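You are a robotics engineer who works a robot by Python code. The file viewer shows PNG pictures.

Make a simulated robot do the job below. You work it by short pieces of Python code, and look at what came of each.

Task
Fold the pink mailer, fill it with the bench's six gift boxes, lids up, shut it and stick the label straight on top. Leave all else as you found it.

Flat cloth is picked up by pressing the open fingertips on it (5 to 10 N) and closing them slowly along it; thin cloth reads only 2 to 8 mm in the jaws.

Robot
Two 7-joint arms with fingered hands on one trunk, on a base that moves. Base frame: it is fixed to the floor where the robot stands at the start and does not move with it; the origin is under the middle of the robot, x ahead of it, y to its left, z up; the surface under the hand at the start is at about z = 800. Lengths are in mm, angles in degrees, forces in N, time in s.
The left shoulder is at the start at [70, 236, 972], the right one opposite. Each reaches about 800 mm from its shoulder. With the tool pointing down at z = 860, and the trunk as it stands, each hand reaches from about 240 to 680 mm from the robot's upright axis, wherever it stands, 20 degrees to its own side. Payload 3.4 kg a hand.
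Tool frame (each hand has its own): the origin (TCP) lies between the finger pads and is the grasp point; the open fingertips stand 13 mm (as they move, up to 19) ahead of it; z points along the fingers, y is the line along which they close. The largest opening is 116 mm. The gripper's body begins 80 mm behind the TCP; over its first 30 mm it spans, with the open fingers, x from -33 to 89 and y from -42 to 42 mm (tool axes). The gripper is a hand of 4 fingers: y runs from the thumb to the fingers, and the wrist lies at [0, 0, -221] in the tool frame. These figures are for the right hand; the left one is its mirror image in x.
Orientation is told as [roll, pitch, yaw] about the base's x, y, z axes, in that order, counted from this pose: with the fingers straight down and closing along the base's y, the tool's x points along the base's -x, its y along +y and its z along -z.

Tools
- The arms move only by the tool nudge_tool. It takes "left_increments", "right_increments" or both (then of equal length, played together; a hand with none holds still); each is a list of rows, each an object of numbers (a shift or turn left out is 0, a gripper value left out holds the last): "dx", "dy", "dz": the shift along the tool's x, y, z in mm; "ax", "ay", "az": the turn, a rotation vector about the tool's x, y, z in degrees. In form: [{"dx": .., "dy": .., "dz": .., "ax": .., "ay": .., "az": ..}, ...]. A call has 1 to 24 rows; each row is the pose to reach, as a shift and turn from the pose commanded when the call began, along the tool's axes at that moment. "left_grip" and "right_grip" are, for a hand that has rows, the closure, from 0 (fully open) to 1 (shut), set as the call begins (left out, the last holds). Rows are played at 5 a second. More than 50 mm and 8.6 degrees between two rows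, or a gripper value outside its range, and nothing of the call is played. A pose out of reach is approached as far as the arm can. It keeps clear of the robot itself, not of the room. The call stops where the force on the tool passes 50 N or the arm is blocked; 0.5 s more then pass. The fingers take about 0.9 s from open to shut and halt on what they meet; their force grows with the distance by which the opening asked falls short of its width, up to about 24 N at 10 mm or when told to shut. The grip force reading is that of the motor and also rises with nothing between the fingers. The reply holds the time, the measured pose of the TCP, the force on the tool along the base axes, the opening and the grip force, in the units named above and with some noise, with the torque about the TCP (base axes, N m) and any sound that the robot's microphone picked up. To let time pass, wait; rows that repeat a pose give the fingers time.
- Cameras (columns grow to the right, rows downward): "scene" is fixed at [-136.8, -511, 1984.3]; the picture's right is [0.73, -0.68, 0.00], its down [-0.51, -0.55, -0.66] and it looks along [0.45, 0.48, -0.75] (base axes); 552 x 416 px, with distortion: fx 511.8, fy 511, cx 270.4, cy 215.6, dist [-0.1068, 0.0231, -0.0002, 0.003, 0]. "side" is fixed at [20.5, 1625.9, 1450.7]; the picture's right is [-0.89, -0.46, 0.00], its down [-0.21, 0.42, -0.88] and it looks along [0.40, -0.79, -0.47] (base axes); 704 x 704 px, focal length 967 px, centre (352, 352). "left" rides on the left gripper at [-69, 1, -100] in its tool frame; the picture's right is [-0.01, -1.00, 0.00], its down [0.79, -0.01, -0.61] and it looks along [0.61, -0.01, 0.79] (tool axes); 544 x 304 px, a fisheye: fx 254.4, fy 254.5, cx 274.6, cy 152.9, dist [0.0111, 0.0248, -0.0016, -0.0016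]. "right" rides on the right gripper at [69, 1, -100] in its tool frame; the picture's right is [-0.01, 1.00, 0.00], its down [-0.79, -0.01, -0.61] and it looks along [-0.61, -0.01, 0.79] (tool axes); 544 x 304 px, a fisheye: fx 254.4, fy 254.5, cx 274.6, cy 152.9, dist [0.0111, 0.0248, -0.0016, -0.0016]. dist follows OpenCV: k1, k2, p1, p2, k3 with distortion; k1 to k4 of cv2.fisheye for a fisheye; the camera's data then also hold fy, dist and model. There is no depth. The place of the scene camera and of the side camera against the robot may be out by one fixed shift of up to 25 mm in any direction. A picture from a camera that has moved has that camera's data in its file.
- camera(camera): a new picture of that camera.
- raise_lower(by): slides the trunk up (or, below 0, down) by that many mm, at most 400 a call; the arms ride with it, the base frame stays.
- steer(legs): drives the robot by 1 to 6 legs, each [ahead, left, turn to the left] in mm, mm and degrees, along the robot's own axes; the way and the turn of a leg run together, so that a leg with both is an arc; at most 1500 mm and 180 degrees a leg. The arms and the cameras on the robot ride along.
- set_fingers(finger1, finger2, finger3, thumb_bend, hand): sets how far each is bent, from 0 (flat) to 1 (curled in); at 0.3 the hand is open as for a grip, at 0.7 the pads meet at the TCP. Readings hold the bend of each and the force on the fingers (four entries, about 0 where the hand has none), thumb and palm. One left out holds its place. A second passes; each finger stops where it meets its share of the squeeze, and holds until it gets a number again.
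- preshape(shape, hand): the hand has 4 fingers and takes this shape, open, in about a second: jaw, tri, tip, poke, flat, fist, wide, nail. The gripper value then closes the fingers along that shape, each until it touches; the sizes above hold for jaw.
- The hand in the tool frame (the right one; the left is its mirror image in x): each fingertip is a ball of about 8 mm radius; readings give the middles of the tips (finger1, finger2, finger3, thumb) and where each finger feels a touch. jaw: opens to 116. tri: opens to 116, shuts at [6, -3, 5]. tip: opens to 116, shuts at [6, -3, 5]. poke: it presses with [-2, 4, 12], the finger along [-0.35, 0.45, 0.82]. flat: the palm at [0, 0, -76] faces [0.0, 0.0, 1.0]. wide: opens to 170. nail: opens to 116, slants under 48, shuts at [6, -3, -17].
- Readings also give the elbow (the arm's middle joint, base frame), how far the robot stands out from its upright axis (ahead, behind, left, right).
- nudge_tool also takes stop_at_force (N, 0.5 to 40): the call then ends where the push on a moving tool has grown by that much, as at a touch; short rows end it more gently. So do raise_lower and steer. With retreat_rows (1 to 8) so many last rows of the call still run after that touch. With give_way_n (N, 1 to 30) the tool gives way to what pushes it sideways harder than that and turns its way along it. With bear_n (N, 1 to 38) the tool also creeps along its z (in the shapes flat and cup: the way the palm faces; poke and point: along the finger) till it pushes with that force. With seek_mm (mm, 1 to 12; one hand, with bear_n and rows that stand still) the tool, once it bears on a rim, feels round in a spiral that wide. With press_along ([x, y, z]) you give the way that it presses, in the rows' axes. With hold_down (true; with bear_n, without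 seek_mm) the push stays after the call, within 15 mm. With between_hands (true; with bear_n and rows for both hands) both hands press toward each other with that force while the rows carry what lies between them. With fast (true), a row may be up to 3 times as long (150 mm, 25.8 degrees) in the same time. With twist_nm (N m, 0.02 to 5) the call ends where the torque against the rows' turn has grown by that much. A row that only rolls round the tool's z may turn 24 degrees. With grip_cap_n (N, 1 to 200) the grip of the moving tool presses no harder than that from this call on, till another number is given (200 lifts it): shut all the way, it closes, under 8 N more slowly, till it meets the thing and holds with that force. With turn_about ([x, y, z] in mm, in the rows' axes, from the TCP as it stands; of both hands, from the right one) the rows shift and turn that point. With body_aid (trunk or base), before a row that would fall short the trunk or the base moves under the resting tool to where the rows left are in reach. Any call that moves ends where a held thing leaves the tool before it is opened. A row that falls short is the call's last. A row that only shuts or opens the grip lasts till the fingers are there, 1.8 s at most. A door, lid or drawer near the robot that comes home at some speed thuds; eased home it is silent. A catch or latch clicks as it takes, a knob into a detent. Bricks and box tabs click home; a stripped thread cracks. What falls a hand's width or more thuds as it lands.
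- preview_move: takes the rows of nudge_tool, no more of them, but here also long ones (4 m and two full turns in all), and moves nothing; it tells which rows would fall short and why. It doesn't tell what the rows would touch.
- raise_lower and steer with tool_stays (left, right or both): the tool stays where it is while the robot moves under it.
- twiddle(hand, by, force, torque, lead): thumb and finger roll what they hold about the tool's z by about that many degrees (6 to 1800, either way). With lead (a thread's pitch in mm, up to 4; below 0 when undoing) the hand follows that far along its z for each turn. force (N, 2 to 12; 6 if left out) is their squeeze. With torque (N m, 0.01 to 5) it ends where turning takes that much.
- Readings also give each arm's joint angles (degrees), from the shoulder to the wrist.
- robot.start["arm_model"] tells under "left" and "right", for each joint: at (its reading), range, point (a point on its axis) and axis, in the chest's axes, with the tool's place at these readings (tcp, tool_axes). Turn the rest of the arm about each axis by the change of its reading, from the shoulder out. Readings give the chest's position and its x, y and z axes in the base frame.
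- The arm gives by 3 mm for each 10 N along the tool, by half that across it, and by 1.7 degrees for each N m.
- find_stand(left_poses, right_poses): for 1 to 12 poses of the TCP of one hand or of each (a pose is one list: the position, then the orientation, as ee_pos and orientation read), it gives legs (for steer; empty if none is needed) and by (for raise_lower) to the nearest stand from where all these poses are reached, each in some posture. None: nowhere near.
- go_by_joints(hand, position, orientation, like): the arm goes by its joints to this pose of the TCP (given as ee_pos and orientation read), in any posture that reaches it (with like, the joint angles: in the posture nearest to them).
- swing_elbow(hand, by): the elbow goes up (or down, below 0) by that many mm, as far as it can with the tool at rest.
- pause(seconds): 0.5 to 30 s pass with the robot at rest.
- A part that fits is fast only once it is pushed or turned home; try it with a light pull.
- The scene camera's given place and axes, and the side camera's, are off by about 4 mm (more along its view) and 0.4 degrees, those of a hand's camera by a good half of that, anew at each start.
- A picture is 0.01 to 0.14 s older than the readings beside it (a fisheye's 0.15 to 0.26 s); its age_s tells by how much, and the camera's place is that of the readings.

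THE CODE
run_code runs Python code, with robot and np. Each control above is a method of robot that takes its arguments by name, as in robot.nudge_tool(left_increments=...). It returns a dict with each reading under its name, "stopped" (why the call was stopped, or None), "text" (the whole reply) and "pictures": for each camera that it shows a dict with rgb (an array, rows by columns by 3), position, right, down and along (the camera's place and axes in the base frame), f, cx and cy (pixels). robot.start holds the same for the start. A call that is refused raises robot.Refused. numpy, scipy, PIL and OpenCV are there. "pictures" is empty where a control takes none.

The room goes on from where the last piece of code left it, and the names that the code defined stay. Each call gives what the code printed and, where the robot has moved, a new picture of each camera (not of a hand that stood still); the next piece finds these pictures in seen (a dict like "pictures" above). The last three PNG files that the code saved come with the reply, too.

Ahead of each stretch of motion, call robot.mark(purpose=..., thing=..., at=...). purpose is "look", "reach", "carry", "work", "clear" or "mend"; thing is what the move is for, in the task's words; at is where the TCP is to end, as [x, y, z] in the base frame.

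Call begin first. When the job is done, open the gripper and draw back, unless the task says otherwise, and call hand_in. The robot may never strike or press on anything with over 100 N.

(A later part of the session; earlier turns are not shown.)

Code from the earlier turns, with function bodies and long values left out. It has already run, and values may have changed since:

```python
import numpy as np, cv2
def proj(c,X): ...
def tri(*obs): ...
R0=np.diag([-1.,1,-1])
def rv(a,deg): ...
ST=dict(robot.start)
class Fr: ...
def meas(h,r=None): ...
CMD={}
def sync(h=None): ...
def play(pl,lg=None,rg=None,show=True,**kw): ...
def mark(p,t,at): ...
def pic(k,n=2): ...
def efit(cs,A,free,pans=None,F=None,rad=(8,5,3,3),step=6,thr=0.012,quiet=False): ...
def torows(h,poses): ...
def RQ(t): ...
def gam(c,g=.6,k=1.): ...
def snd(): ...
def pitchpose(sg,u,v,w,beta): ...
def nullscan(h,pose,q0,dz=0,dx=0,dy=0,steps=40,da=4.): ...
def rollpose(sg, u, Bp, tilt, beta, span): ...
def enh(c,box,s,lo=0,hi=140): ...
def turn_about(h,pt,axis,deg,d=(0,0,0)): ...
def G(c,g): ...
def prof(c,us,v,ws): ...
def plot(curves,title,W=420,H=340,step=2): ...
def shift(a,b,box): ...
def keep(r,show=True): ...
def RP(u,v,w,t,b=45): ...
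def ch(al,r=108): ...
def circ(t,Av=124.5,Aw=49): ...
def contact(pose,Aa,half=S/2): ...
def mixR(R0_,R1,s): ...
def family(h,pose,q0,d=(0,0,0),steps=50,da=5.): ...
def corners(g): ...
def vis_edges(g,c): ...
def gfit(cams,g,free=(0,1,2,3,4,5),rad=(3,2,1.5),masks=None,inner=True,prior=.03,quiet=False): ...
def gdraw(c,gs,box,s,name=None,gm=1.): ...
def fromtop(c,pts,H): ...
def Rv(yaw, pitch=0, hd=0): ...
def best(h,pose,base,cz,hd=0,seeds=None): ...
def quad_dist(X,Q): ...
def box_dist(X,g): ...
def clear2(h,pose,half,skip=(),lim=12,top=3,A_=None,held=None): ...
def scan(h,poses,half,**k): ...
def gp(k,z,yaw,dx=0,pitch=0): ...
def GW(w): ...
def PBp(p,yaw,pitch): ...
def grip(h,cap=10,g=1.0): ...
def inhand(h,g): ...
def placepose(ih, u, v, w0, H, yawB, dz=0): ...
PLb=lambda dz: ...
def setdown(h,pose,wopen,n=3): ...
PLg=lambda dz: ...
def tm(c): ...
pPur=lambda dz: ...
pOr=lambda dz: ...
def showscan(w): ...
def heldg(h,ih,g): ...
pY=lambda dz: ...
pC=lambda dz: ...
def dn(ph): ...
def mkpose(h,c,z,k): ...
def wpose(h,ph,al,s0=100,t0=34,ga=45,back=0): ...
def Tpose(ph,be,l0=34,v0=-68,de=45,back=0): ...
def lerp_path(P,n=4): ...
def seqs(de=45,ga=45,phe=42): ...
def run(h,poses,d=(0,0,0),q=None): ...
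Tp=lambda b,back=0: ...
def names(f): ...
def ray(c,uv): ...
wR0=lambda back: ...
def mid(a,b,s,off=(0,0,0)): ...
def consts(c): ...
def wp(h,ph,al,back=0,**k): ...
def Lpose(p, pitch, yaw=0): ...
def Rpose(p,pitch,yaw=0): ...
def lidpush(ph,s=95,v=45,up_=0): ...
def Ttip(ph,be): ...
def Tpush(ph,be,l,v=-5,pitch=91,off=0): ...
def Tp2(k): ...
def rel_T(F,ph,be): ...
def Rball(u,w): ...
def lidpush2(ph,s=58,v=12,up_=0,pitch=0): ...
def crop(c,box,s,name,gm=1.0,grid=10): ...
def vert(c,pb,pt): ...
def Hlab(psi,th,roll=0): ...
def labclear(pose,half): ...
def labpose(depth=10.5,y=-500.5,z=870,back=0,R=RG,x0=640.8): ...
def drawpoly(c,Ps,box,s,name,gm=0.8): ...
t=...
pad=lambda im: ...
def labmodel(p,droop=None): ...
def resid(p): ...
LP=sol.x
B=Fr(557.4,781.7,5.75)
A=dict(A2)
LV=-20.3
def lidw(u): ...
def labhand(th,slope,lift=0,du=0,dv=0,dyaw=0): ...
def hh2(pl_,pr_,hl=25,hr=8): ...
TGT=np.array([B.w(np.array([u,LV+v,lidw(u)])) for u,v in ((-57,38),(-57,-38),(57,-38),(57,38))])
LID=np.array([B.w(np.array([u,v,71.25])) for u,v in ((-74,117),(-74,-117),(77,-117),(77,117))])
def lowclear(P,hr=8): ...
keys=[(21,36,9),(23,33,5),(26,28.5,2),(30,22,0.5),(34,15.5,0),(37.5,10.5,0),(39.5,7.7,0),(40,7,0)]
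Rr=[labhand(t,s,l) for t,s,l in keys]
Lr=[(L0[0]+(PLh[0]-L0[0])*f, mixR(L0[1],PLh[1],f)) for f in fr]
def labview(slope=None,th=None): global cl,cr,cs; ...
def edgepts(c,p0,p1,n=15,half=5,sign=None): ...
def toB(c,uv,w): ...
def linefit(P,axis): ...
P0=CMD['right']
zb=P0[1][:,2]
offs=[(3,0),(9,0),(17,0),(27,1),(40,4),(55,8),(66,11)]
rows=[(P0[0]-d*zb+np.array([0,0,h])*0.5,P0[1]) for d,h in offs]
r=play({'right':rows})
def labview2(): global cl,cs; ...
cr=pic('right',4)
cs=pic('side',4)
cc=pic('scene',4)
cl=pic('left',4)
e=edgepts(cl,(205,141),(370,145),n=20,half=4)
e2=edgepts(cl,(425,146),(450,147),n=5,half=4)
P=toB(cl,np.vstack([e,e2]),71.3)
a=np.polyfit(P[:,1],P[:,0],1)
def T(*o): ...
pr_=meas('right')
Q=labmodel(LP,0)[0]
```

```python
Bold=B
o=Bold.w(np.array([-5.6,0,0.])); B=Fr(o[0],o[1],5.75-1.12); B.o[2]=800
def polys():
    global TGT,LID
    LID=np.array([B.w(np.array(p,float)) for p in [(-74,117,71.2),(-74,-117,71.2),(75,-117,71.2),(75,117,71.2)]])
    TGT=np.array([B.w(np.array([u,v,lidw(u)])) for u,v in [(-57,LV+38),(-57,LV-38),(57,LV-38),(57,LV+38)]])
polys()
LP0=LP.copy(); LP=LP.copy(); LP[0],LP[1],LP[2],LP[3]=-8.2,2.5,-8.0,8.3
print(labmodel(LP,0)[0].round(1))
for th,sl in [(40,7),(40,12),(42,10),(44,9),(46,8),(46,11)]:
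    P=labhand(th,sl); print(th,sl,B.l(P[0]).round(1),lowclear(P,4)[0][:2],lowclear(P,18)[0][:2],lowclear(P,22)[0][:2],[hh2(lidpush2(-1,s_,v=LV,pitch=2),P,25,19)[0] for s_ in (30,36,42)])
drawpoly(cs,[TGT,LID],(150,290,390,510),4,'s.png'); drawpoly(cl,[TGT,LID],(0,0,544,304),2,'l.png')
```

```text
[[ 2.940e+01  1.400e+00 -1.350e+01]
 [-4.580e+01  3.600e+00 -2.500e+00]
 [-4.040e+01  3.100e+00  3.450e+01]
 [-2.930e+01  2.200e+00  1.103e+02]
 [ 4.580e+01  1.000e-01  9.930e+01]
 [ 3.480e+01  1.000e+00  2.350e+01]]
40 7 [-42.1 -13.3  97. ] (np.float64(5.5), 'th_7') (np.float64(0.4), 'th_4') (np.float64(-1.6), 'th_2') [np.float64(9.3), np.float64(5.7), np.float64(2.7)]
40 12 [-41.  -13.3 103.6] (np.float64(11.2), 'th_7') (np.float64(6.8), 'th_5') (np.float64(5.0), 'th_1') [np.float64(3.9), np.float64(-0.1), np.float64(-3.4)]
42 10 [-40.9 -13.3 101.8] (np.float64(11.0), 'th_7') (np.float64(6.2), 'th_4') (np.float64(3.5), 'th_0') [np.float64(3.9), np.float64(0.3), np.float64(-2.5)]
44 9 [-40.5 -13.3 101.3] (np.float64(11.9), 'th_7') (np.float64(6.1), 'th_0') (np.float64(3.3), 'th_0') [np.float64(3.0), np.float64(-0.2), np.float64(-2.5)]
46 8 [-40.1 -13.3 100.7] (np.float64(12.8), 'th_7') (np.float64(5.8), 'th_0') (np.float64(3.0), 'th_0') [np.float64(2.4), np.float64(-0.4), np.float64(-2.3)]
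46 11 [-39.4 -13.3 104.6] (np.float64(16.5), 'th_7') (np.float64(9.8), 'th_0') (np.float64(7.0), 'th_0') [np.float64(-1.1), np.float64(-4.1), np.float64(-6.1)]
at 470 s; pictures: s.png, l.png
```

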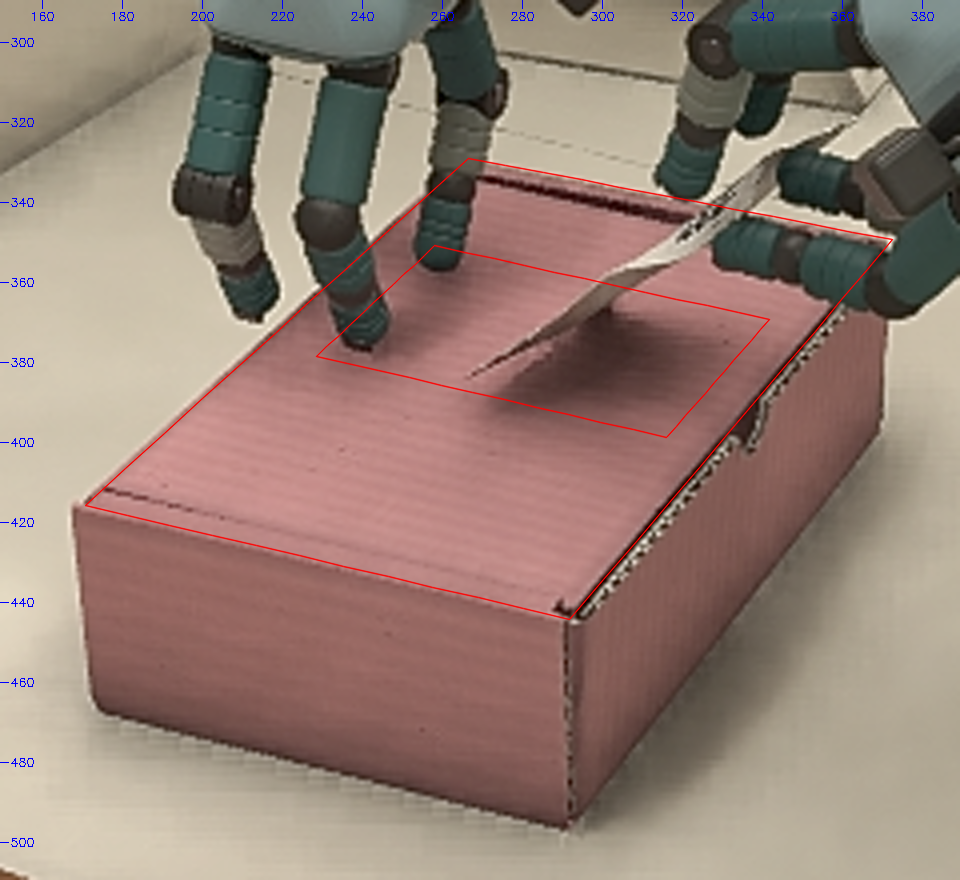

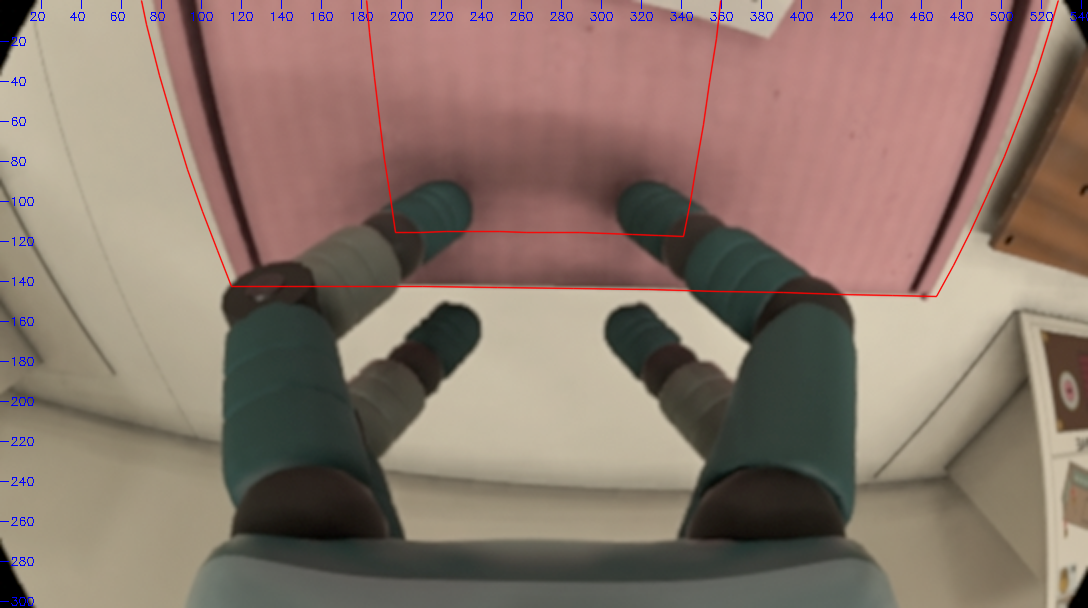

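```python
sync('right')
R0=meas('right'); L0=meas('left'); Lc=CMD['left']
keys=[labhand(36,38,6,du=-62,dv=8),labhand(31,37,10,du=-45,dv=6),labhand(27,36,11,du=-24,dv=3),labhand(25,34,9,du=-8,dv=1),labhand(26,31,4,du=-1),labhand(30,25,0.5),labhand(35,18,0),labhand(39,13,0),labhand(41.3,10.6,0),labhand(42,10,0)]
Rr=[R0]+keys
PH2=lidpush2(-1,38,v=LV,pitch=2,up_=12)
def Lat(h,du): return (PH2[0]+B.R@np.array([du,0,h-12.]),PH2[1])
Lr=[(Lc[0]+[0,0,12],Lc[1]),Lat(24,9),Lat(40,11),Lat(48,12),Lat(48,12),Lat(44,10),Lat(36,8),Lat(27,5),Lat(19,2.5),Lat(14,0.7),Lat(12,0)]
for a,b in zip(Lr,Rr): print(B.l(a[0]).round(1),B.l(b[0]).round(1),hh2(a,b,25,19))
t=robot.preview_move(left_increments=torows('left',Lr),right_increments=torows('right',Rr))['text']; print(t[:300])
if t.startswith('every row'):
    mark('mend','label',Rr[-1][0])
    r=play({'left':Lr,'right':Rr})
    print(ST['right_finger forces'],ST['right_touch'],r.get('heard'))
    labview()
    print((meas('right')[0]-Rr[-1][0]).round(1),(meas('left')[0]-Lr[-1][0]).round(1))
```

```text
Traceback (most recent call last):
  File "code301", line 2, in <module>
    R0=meas('right'); L0=meas('left'); Lc=CMD['left']
                         ~~~~^^^^^^^^
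ValueError: setting an array element with a sequence. The requested array has an inhomogeneous shape after 2 dimensions. The detected shape was (2, 3) + inhomogeneous part.
at 470 s; pictures: none, as the robot has not moved
```

```python
Rnow=R0; R0=np.diag([-1.,1,-1])
assert np.allclose(meas('right')[1],Rnow[1]), 'R0 wrong'
Lc=CMD['left']
keys=[labhand(36,38,6,du=-62,dv=8),labhand(31,37,10,du=-45,dv=6),labhand(27,36,11,du=-24,dv=3),labhand(25,34,9,du=-8,dv=1),labhand(26,31,4,du=-1),labhand(30,25,0.5),labhand(35,18,0),labhand(39,13,0),labhand(41.3,10.6,0),labhand(42,10,0)]
Rr=[Rnow]+keys
PH2=lidpush2(-1,38,v=LV,pitch=2,up_=12)
def Lat(h,du): return (PH2[0]+B.R@np.array([du,0,h-12.]),PH2[1])
Lr=[(Lc[0]+[0,0,12],Lc[1]),Lat(24,9),Lat(40,11),Lat(48,12),Lat(48,12),Lat(44,10),Lat(36,8),Lat(27,5),Lat(19,2.5),Lat(14,0.7),Lat(12,0)]
for a_,b_ in zip(Lr,Rr): print(B.l(a_[0]).round(1),B.l(b_[0]).round(1),hh2(a_,b_,25,19))
tx=robot.preview_move(left_increments=torows('left',Lr),right_increments=torows('right',Rr))['text']; print(tx[:300])
ok=min(hh2(a_,b_,25,19)[0] for a_,b_ in zip(Lr,Rr))>3
if tx.startswith('every row') and ok:
    mark('mend','label',Rr[-1][0])
    r=play({'left':Lr,'right':Rr})
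    print(ST['right_finger forces'],ST['right_touch'],r.get('heard'))
    labview()
    print((meas('right')[0]-Rr[-1][0]).round(1),(meas('left')[0]-Lr[-1][0]).round(1))
```

```text
[ 65.3 -19.5  90.6] [-83.1  -0.8 142.9] (np.float64(34.2), 'cam', 'f2_4')
[ 65.2 -20.3 108.2] [-89.5  -5.3 139.2] (np.float64(47.9), 'cam', 'f2_7')
[ 67.2 -20.3 124.2] [-74.5  -7.3 140. ] (np.float64(44.1), 'cam', 'f2_7')
[ 68.2 -20.3 132.2] [-55.2 -10.3 138.1] (np.float64(36.3), 'cam', 'f2_7')
[ 68.2 -20.3 132.2] [-41.1 -12.3 133. ] (np.float64(30.5), 'cam', 'f2_7')
[ 66.2 -20.3 128.2] [-36.  -13.3 125.1] (np.float64(28.0), 'cam', 'f2_7')
[ 64.2 -20.3 120.2] [-38.  -13.3 116.3] (np.float64(25.8), 'cam', 'f2_7')
[ 61.2 -20.3 111.2] [-40.3 -13.3 109.3] (np.float64(20.9), 'cam', 'f2_7')
[ 58.7 -20.3 103.2] [-41.  -13.3 104.5] (np.float64(15.5), 'cam', 'f2_7')
[ 56.9 -20.3  98.2] [-41.  -13.3 102.3] (np.float64(11.5), 'cam', 'f2_7')
[ 56.2 -20.3  96.2] [-40.9 -13.3 101.8] (np.float64(9.7), 'cam', 'f2_7')
every row is in reach
left fingertips at the last pose, as now bent (base frame): [[593.0, 739.0, 891.0], [631.0, 742.0, 892.0], [627.0, 792.0, 892.0], [589.0, 789.0, 891.0]]
right fingertips at the last pose, as now bent (base frame): [[528.0, 783.0, 912.0], [527.0, 745.0, 915.0], [511.0, 745.0, 89
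t=473.5 stop=None
  l pos [608.9, 764.9, 893.8] ori [0.1, 2.5, -175.6] F [0.8, -0.3, -0.3] w 33.6 gf 0.0
  r pos [512.4, 764.3, 901.2] ori [48.9, -4.1, -92.7] F [-0.7, 0.1, 0.5] w 8.3 gf 0.7
[0.0, 0.0, 0.6, 0.0, 0.7, 0.0] [None, None, [-19.2, 4.1, 3.5], [20.9, 3.0, 2.6]] None
th 41.9 droop -32.5
[[-46.   17.4 109. ]
 [-46.  -58.6 108.8]
 [-18.2 -58.6  83.8]
 [ 57.4 -58.6  71.3]
 [ 57.4  17.4  71.5]
 [-18.2  17.4  84.1]]
[ 0.3 -0.3 -0.6] [-0.6 -0.5 -2.4]
at 473 s; pictures: scene, right, left, side, l.png, r.png, s.png
```

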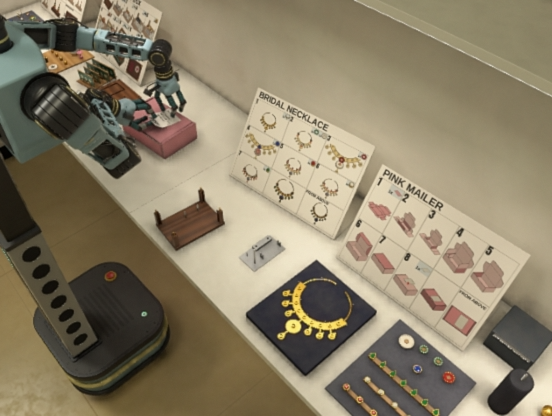

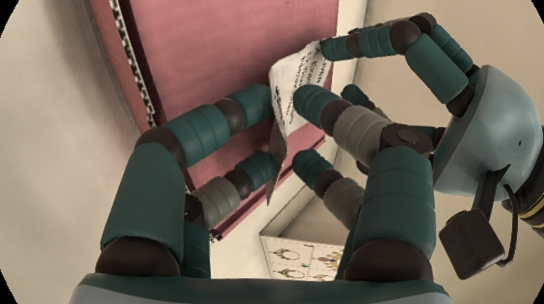

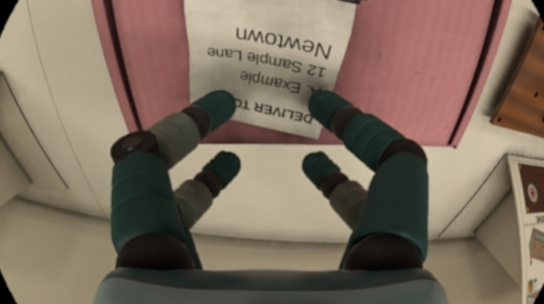

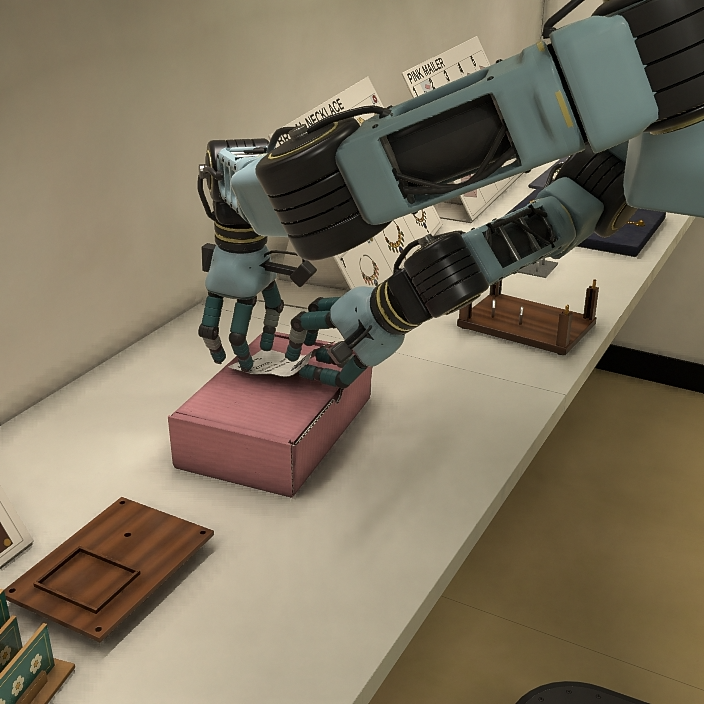

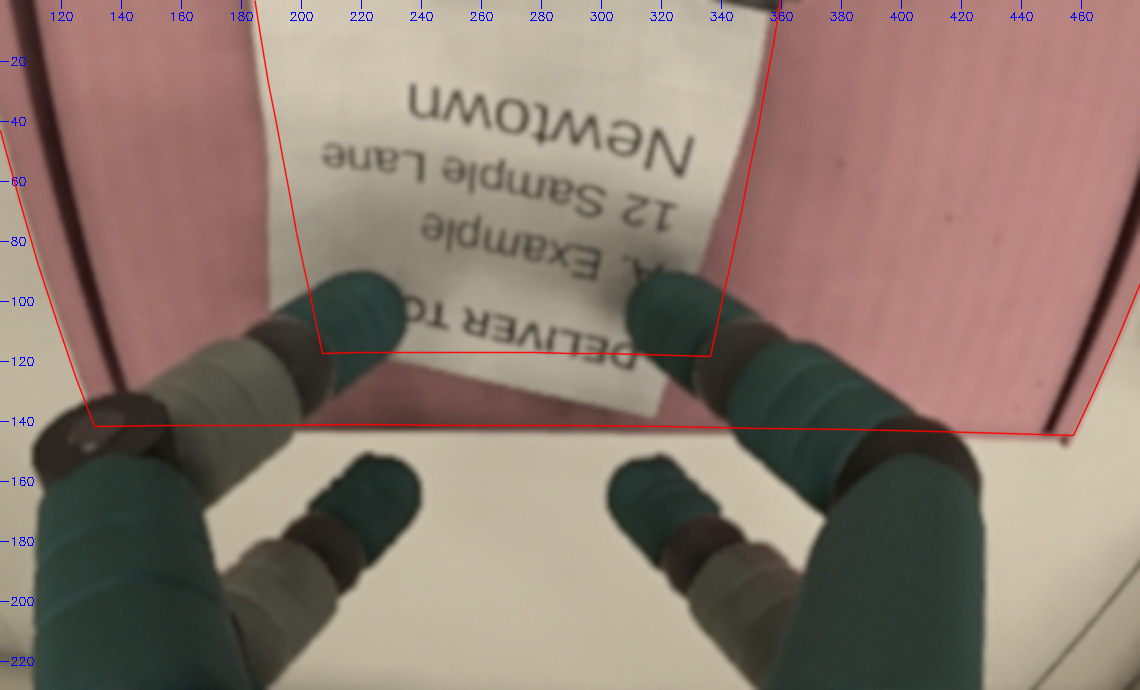

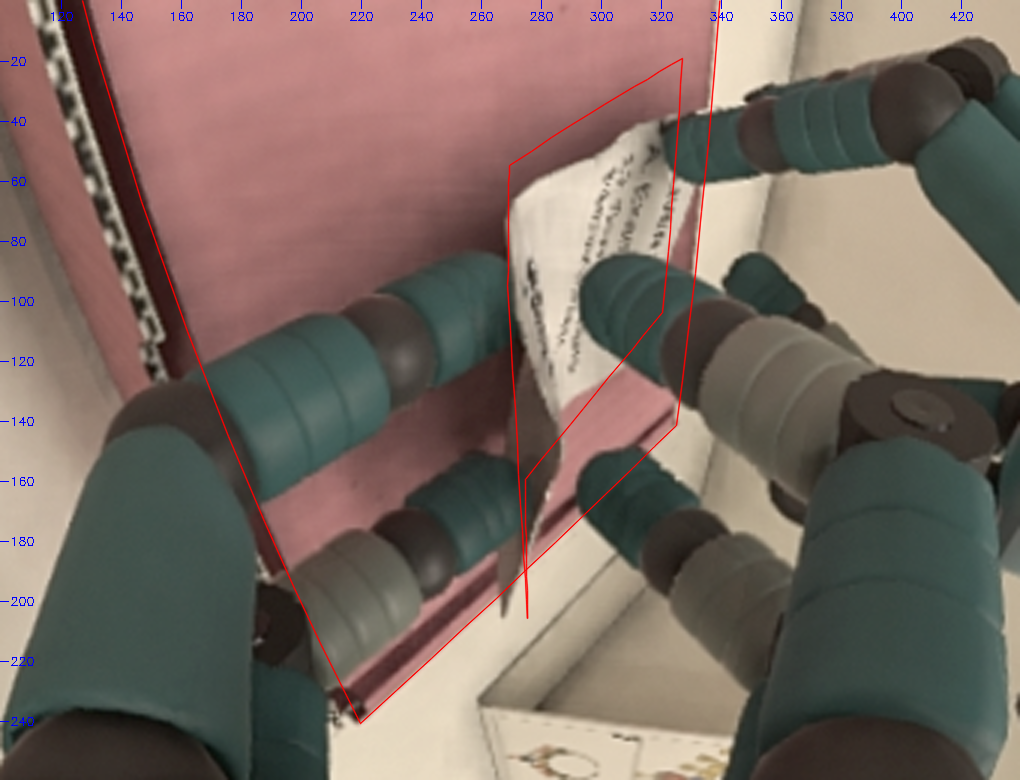

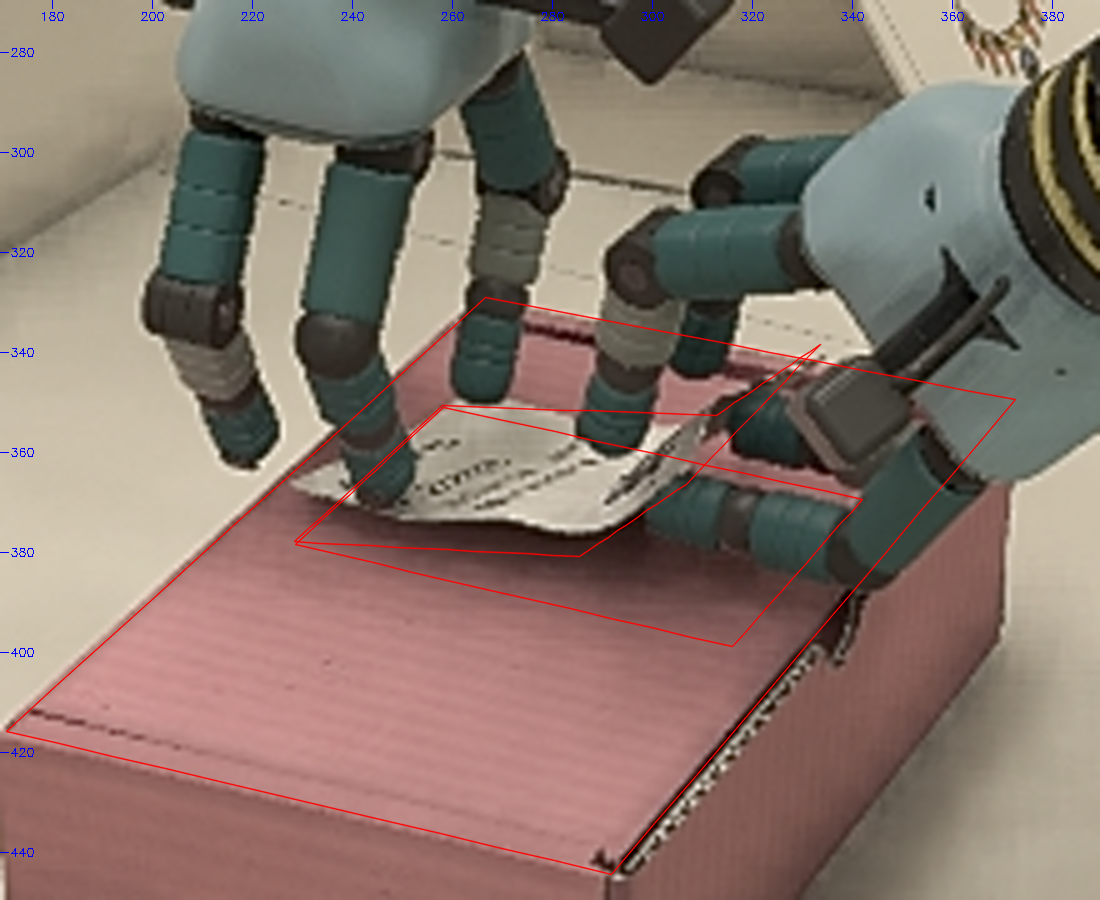

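```python
cr=pic('right',4); cs=pic('side',4); cl=pic('left',4); cc=pic('scene',4)
pr_=meas('right')
crop(cr,(240,30,345,220),5,'r.png',gm=0.6)
crop(cs,(220,325,350,390),8,'s.png',gm=0.8)
crop(cc,(125,90,190,140),14,'c.png',gm=0.8)
for n_,o_ in dict(FL=[(cl,(318,138.5)),(cs,(227,366))],FR=[(cl,(190,110)),(cs,(262,350))],NR=[(cs,(334,340)),(cr,(267,205))],L1=[(cs,(271,373.5)),(cr,(301,51))],L2=[(cs,(286,376)),(cr,(271,66))]).items():
    X=T(*o_); print(n_,B.l(X).round(1),(pr_[1].T@(X-pr_[0])).round(1),[ (proj(c,X[None])[0]-p).round(1) for c,p in o_])
```

```text
FL [65.3  6.1 80.5] [34.5 53.6 89.4] [array([-0.1, -0.8]), array([-0.3, -0.3])]
FR [ 56.7 -70.2  65.9] [-41.1  39.3 103.4] [array([0.5, 1.9]), array([0.8, 0.4])]
NR [-36.7 -84.   92.6] [-68.6  -1.7  18.7] [array([0.8, 0. ]), array([ 0.9, -1.1])]
L1 [ 2.2 13.8 88.1] [33.5 17.5 36.5] [array([-0.2, -0.5]), array([-1. , -0.4])]
L2 [-16.3  10.2  85. ] [27.8  3.1 25.3] [array([0.5, 0.9]), array([2.5, 0.4])]
at 473 s; pictures: r.png, s.png, c.png
```

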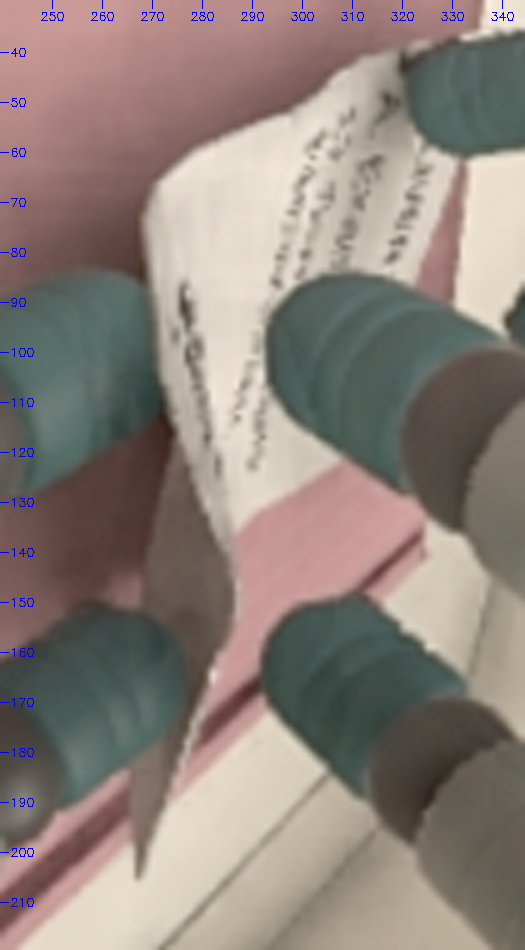

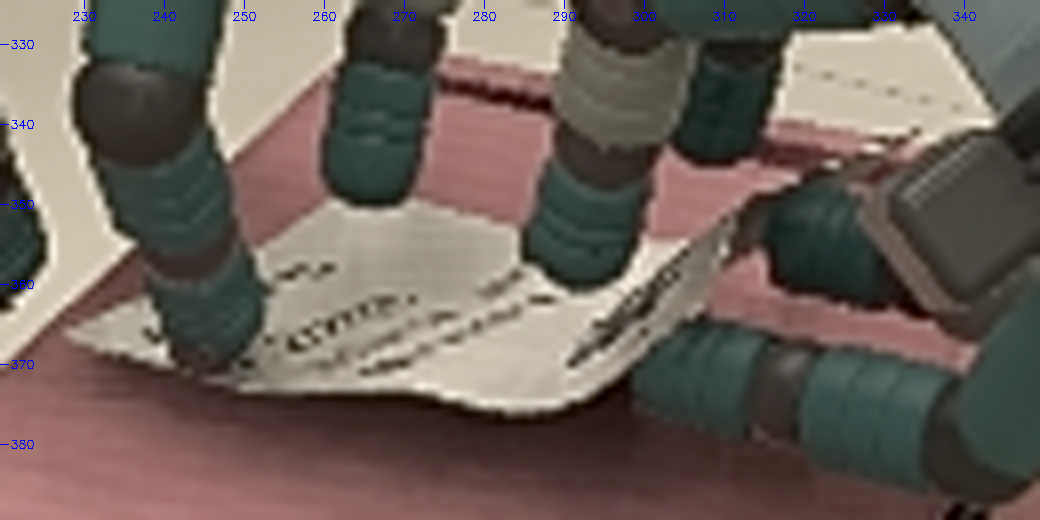

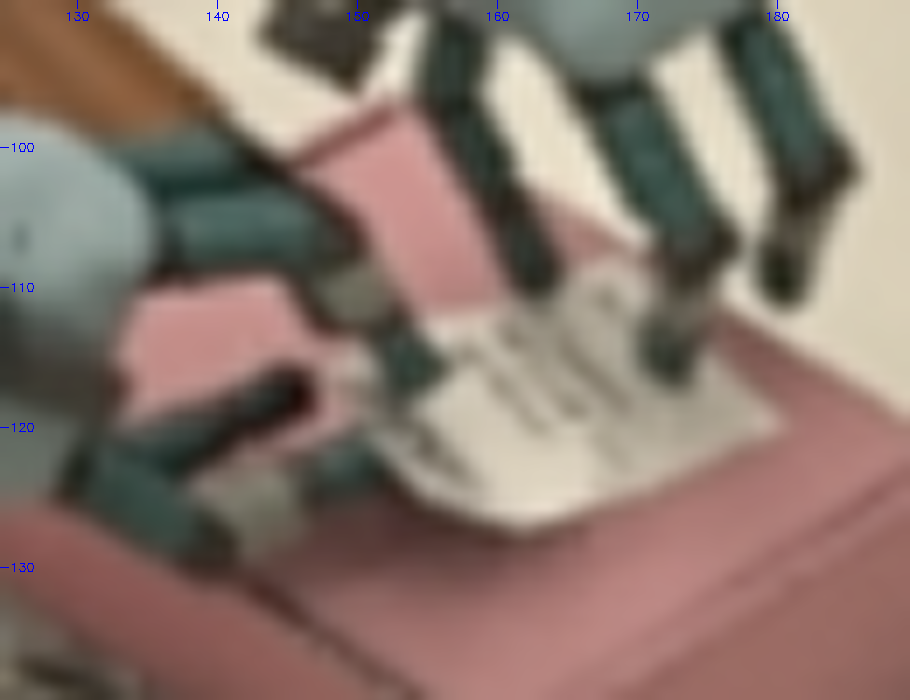

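```python
print('FR side',toB(cs,[(262,349.5),(264,349.3)],71.3).round(1),'scene',toB(cc,[(180.7,119.6)],71.3).round(1))
for w_ in (71.3,76,82):
    print(w_,toB(cl,[(190,106),(189,80),(188.5,60),(186,30),(184,2)],w_).round(1)[:,:2].tolist())
print('right edge side',toB(cs,[(272,349.5),(285,353),(303,354.5)],72).round(1))
for w_ in (72,76,80): print('far edge',w_,toB(cl,[(230,119),(260,125),(290,132),(318,138.5)],w_).round(1)[:,:2].tolist())
print('scene right edge',toB(cc,[(180.7,119.6),(171,124),(162,127.5)],72).round(1))
crop(cl,(170,0,380,160),5,'l.png')
```

```text
FR side [[ 53.9 -62.8  71.3]
 [ 51.8 -64.3  71.3]] scene [[ 54.5 -68.7  71.3]]
71.3 [[49.6, -67.7], [33.3, -65.6], [21.7, -64.2], [5.5, -63.4], [-8.9, -62.8]]
76 [[47.0, -65.9], [31.3, -63.9], [20.2, -62.5], [4.6, -61.7], [-9.2, -61.2]]
82 [[43.8, -63.6], [28.8, -61.7], [18.3, -60.4], [3.4, -59.6], [-9.7, -59.1]]
right edge side [[ 41.7 -66.5  72. ]
 [ 22.6 -64.4  72. ]
 [  0.2 -69.5  72. ]]
far edge 72 [[58.4, -44.6], [62.6, -27.2], [67.5, -9.4], [72.0, 8.1]]
far edge 76 [[56.0, -43.8], [60.0, -27.0], [64.7, -9.7], [69.1, 7.2]]
far edge 80 [[53.5, -43.0], [57.4, -26.7], [62.0, -10.0], [66.2, 6.3]]
scene right edge [[ 53.9 -69.5  72. ]
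 [ 15.7 -62.8  72. ]
 [-17.1 -54.2  72. ]]
at 473 s; pictures: l.png
```

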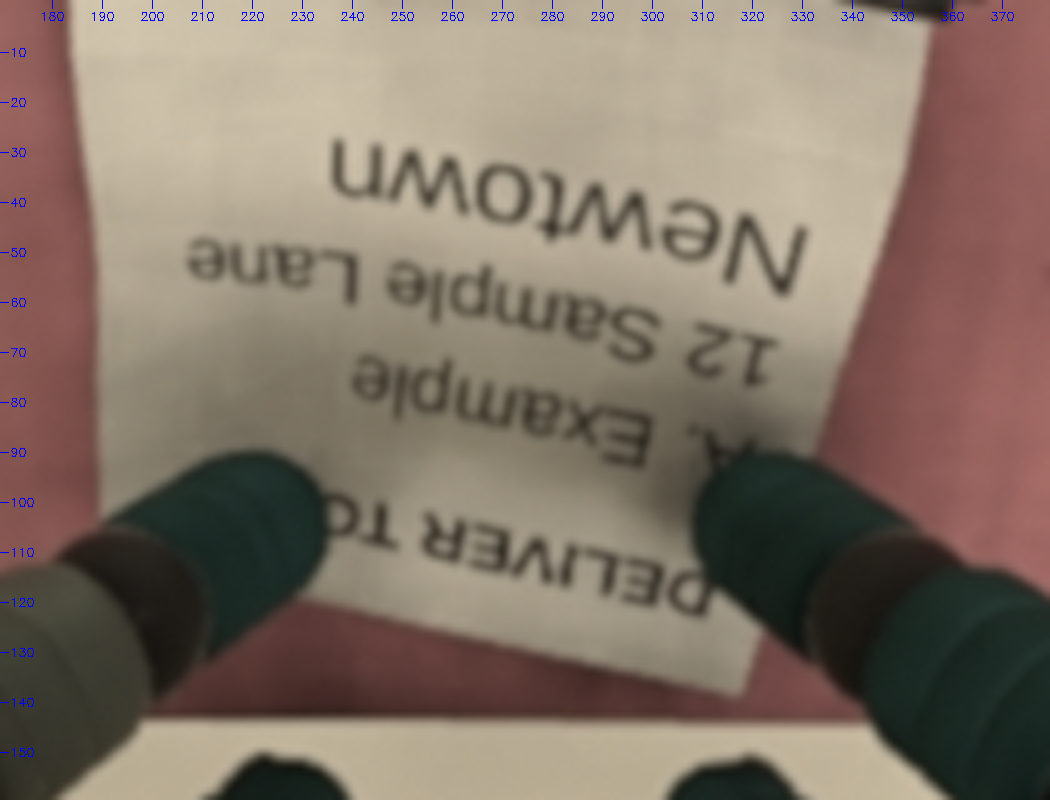

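```python
sync()
PR=CMD['right']; PLc=CMD['left']
piv=B.w(np.array([-25,-20,90.]))
def rotz(P,a,piv,d=(0,0,0)):
    Rz=rv((0,0,1),a); return (piv+Rz@(P[0]-piv)+B.R@np.array(d,float),Rz@P[1])
Rr=[rotz(PR,8.5*f,piv,(-2*f,-2*f,h)) for f,h in [(0.15,2),(0.5,4),(0.85,3),(1,1)]]
Lr=[(PLc[0]+[0,0,h],PLc[1]) for h in (4,8,9,9)]
for a_,b_ in zip(Lr,Rr): print(hh2(a_,b_,25,19),lowclear(b_,18)[0][:2])
mark('mend','label',Rr[-1][0])
r=play({'left':Lr,'right':Rr})
print(ST['right_finger forces'],ST['right_touch'],r.get('heard'))
def labview3():
    global cs,cr,cl,cc
    cs=pic('side',3); cr=pic('right',3); cl=pic('left',3); cc=pic('scene',3)
    drawpoly(cl,[TGT,LID],(100,0,480,200),3,'l.png')
    crop(cr,(190,10,360,230),4,'r.png',gm=0.7)
    drawpoly(cs,[TGT],(210,315,370,410),7,'s.png')
labview3()
```

```text
(np.float64(8.9), 'cam', 'f2_7') (np.float64(7.7), 'th_3')
(np.float64(11.1), 'cam', 'f2_7') (np.float64(9.7), 'th_4')
(np.float64(13.3), 'cam', 'f2_7') (np.float64(8.7), 'th_4')
(np.float64(15.3), 'cam', 'f2_7') (np.float64(6.8), 'th_3')
t=474.6 stop=None
  l pos [609.6, 764.5, 905.3] ori [0.1, 2.5, -175.6] F [0.5, -0.2, -0.6] w 33.6 gf 0.1
  r pos [509.0, 759.4, 901.5] ori [48.7, -4.1, -84.3] F [0.1, 0.2, -0.4] w 8.3 gf 0.9
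[0.0, 0.1, 0.7, 0.1, 0.7, 0.1] [None, None, [-19.8, 3.6, 3.2], [20.8, 2.6, 2.9]] None
at 475 s; pictures: scene, right, left, side, l.png, r.png, s.png
```

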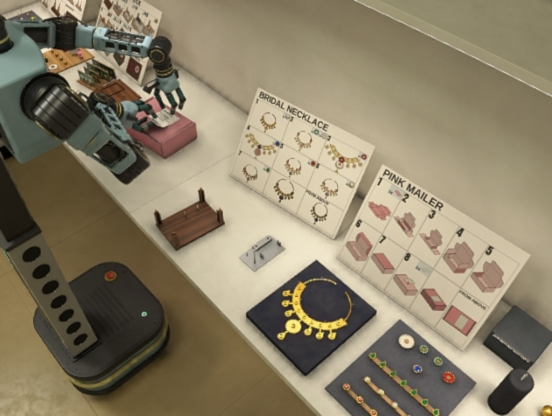

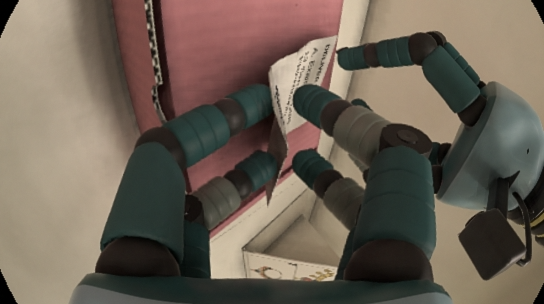

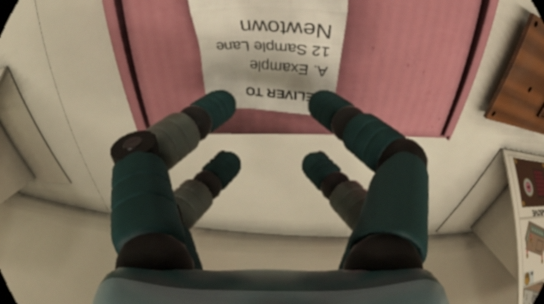

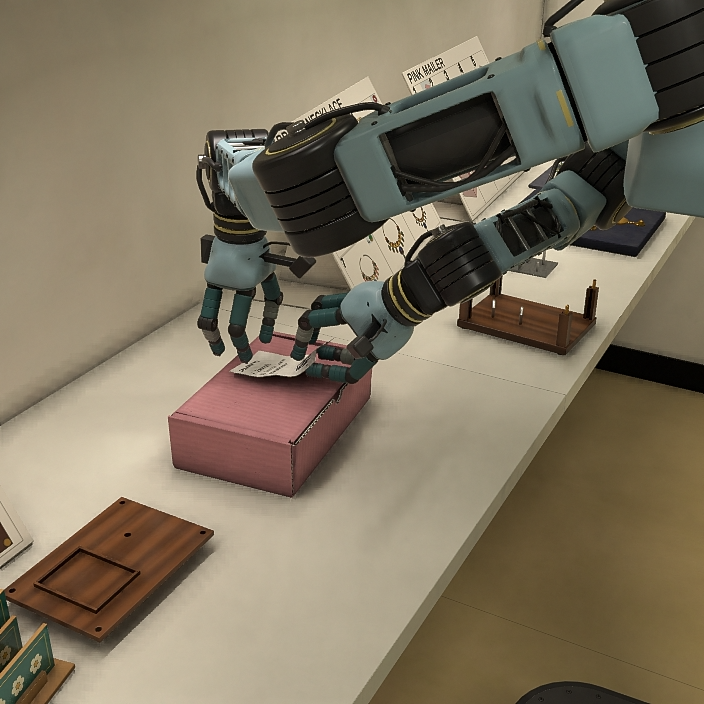

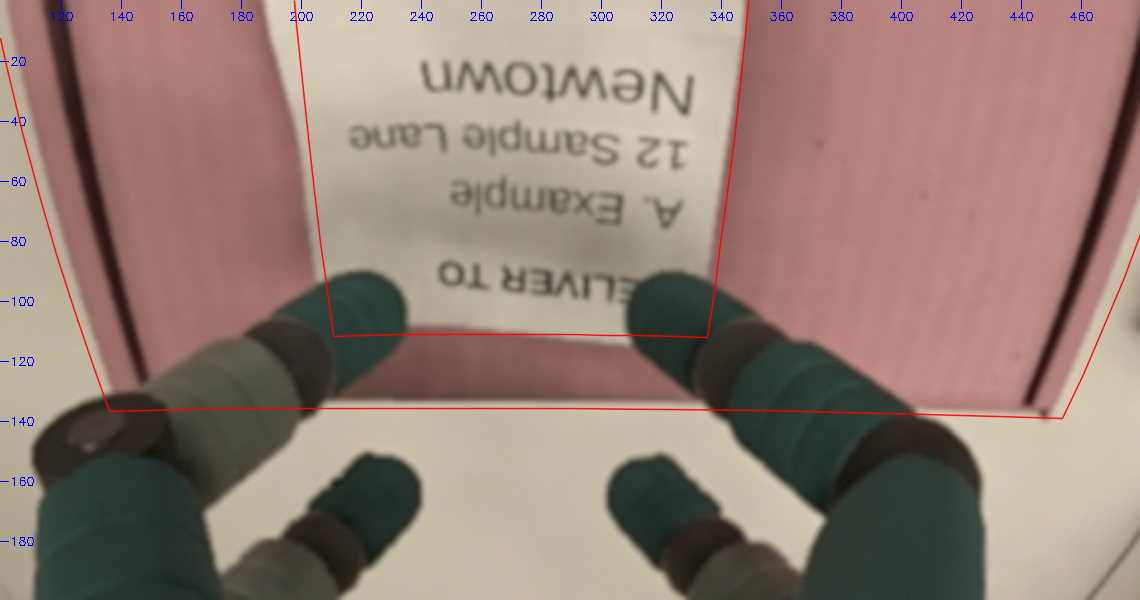

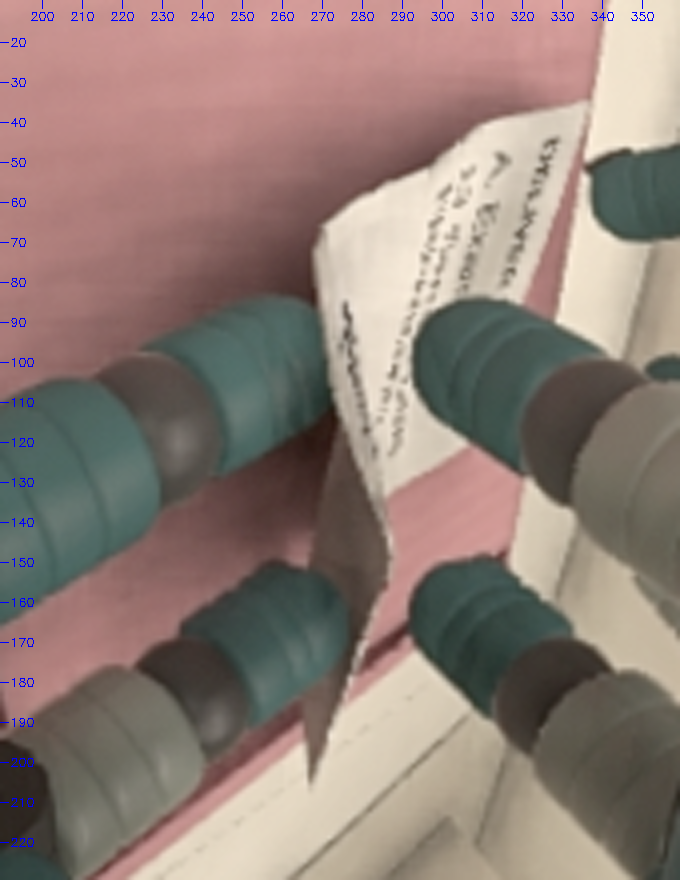

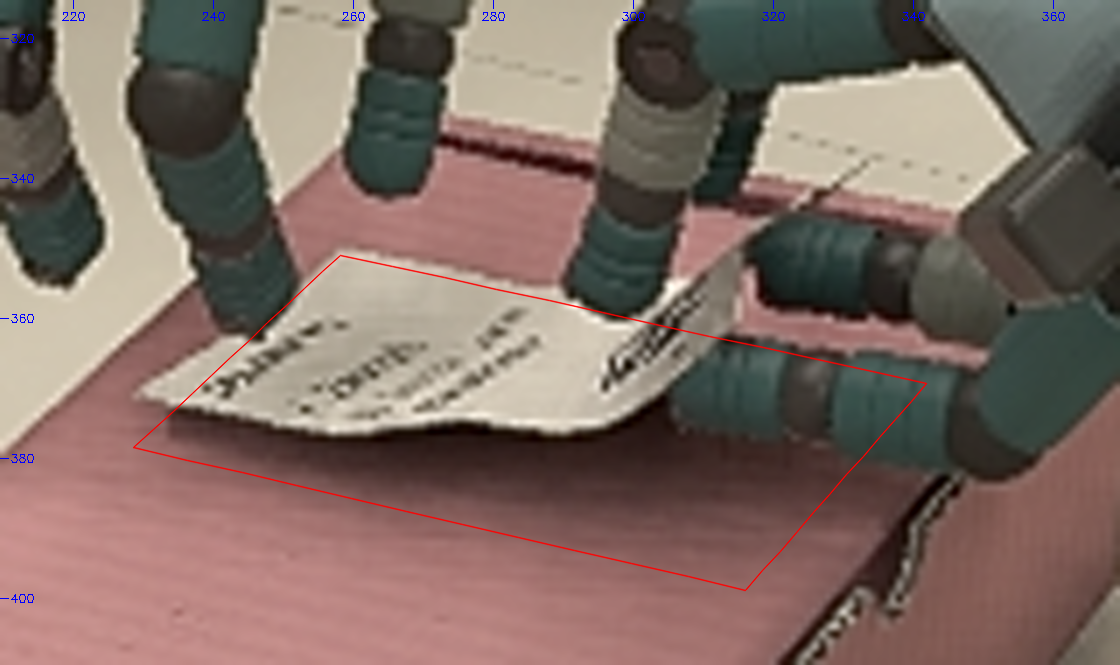

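```python
sync('right')
print(GW(22))
mark('clear','label',meas('right')[0])
r=play({'right':[CMD['right']]},rg=GW(22))
print(ST['right_finger forces'],ST['right_touch'],ST['right_fingertips'],r.get('heard'))
labview3()
```

```text
0.8103448275862069
t=476.0 stop=None
  l pos [609.6, 764.7, 905.1] ori [0.1, 2.5, -175.6] F [0.7, 0.1, 0.2] w 33.6 gf 0.1
  r pos [508.8, 759.5, 901.3] ori [48.7, -4.2, -84.4] F [0.3, 0.1, -0.3] w 18.5 gf 4.0
[0.1, 0.0, 0.7, 0.0, 1.1, 0.1] [None, None, [-18.8, 1.7, 0.1], [20.6, -2.2, 0.4]] [[19.3, 11.7, 1.5], [-18.4, 13.0, 0.7], [-18.7, -4.7, 0.1], [17.3, -10.3, 0.8]] None
at 476 s; pictures: scene, right, side, l.png, r.png, s.png
```

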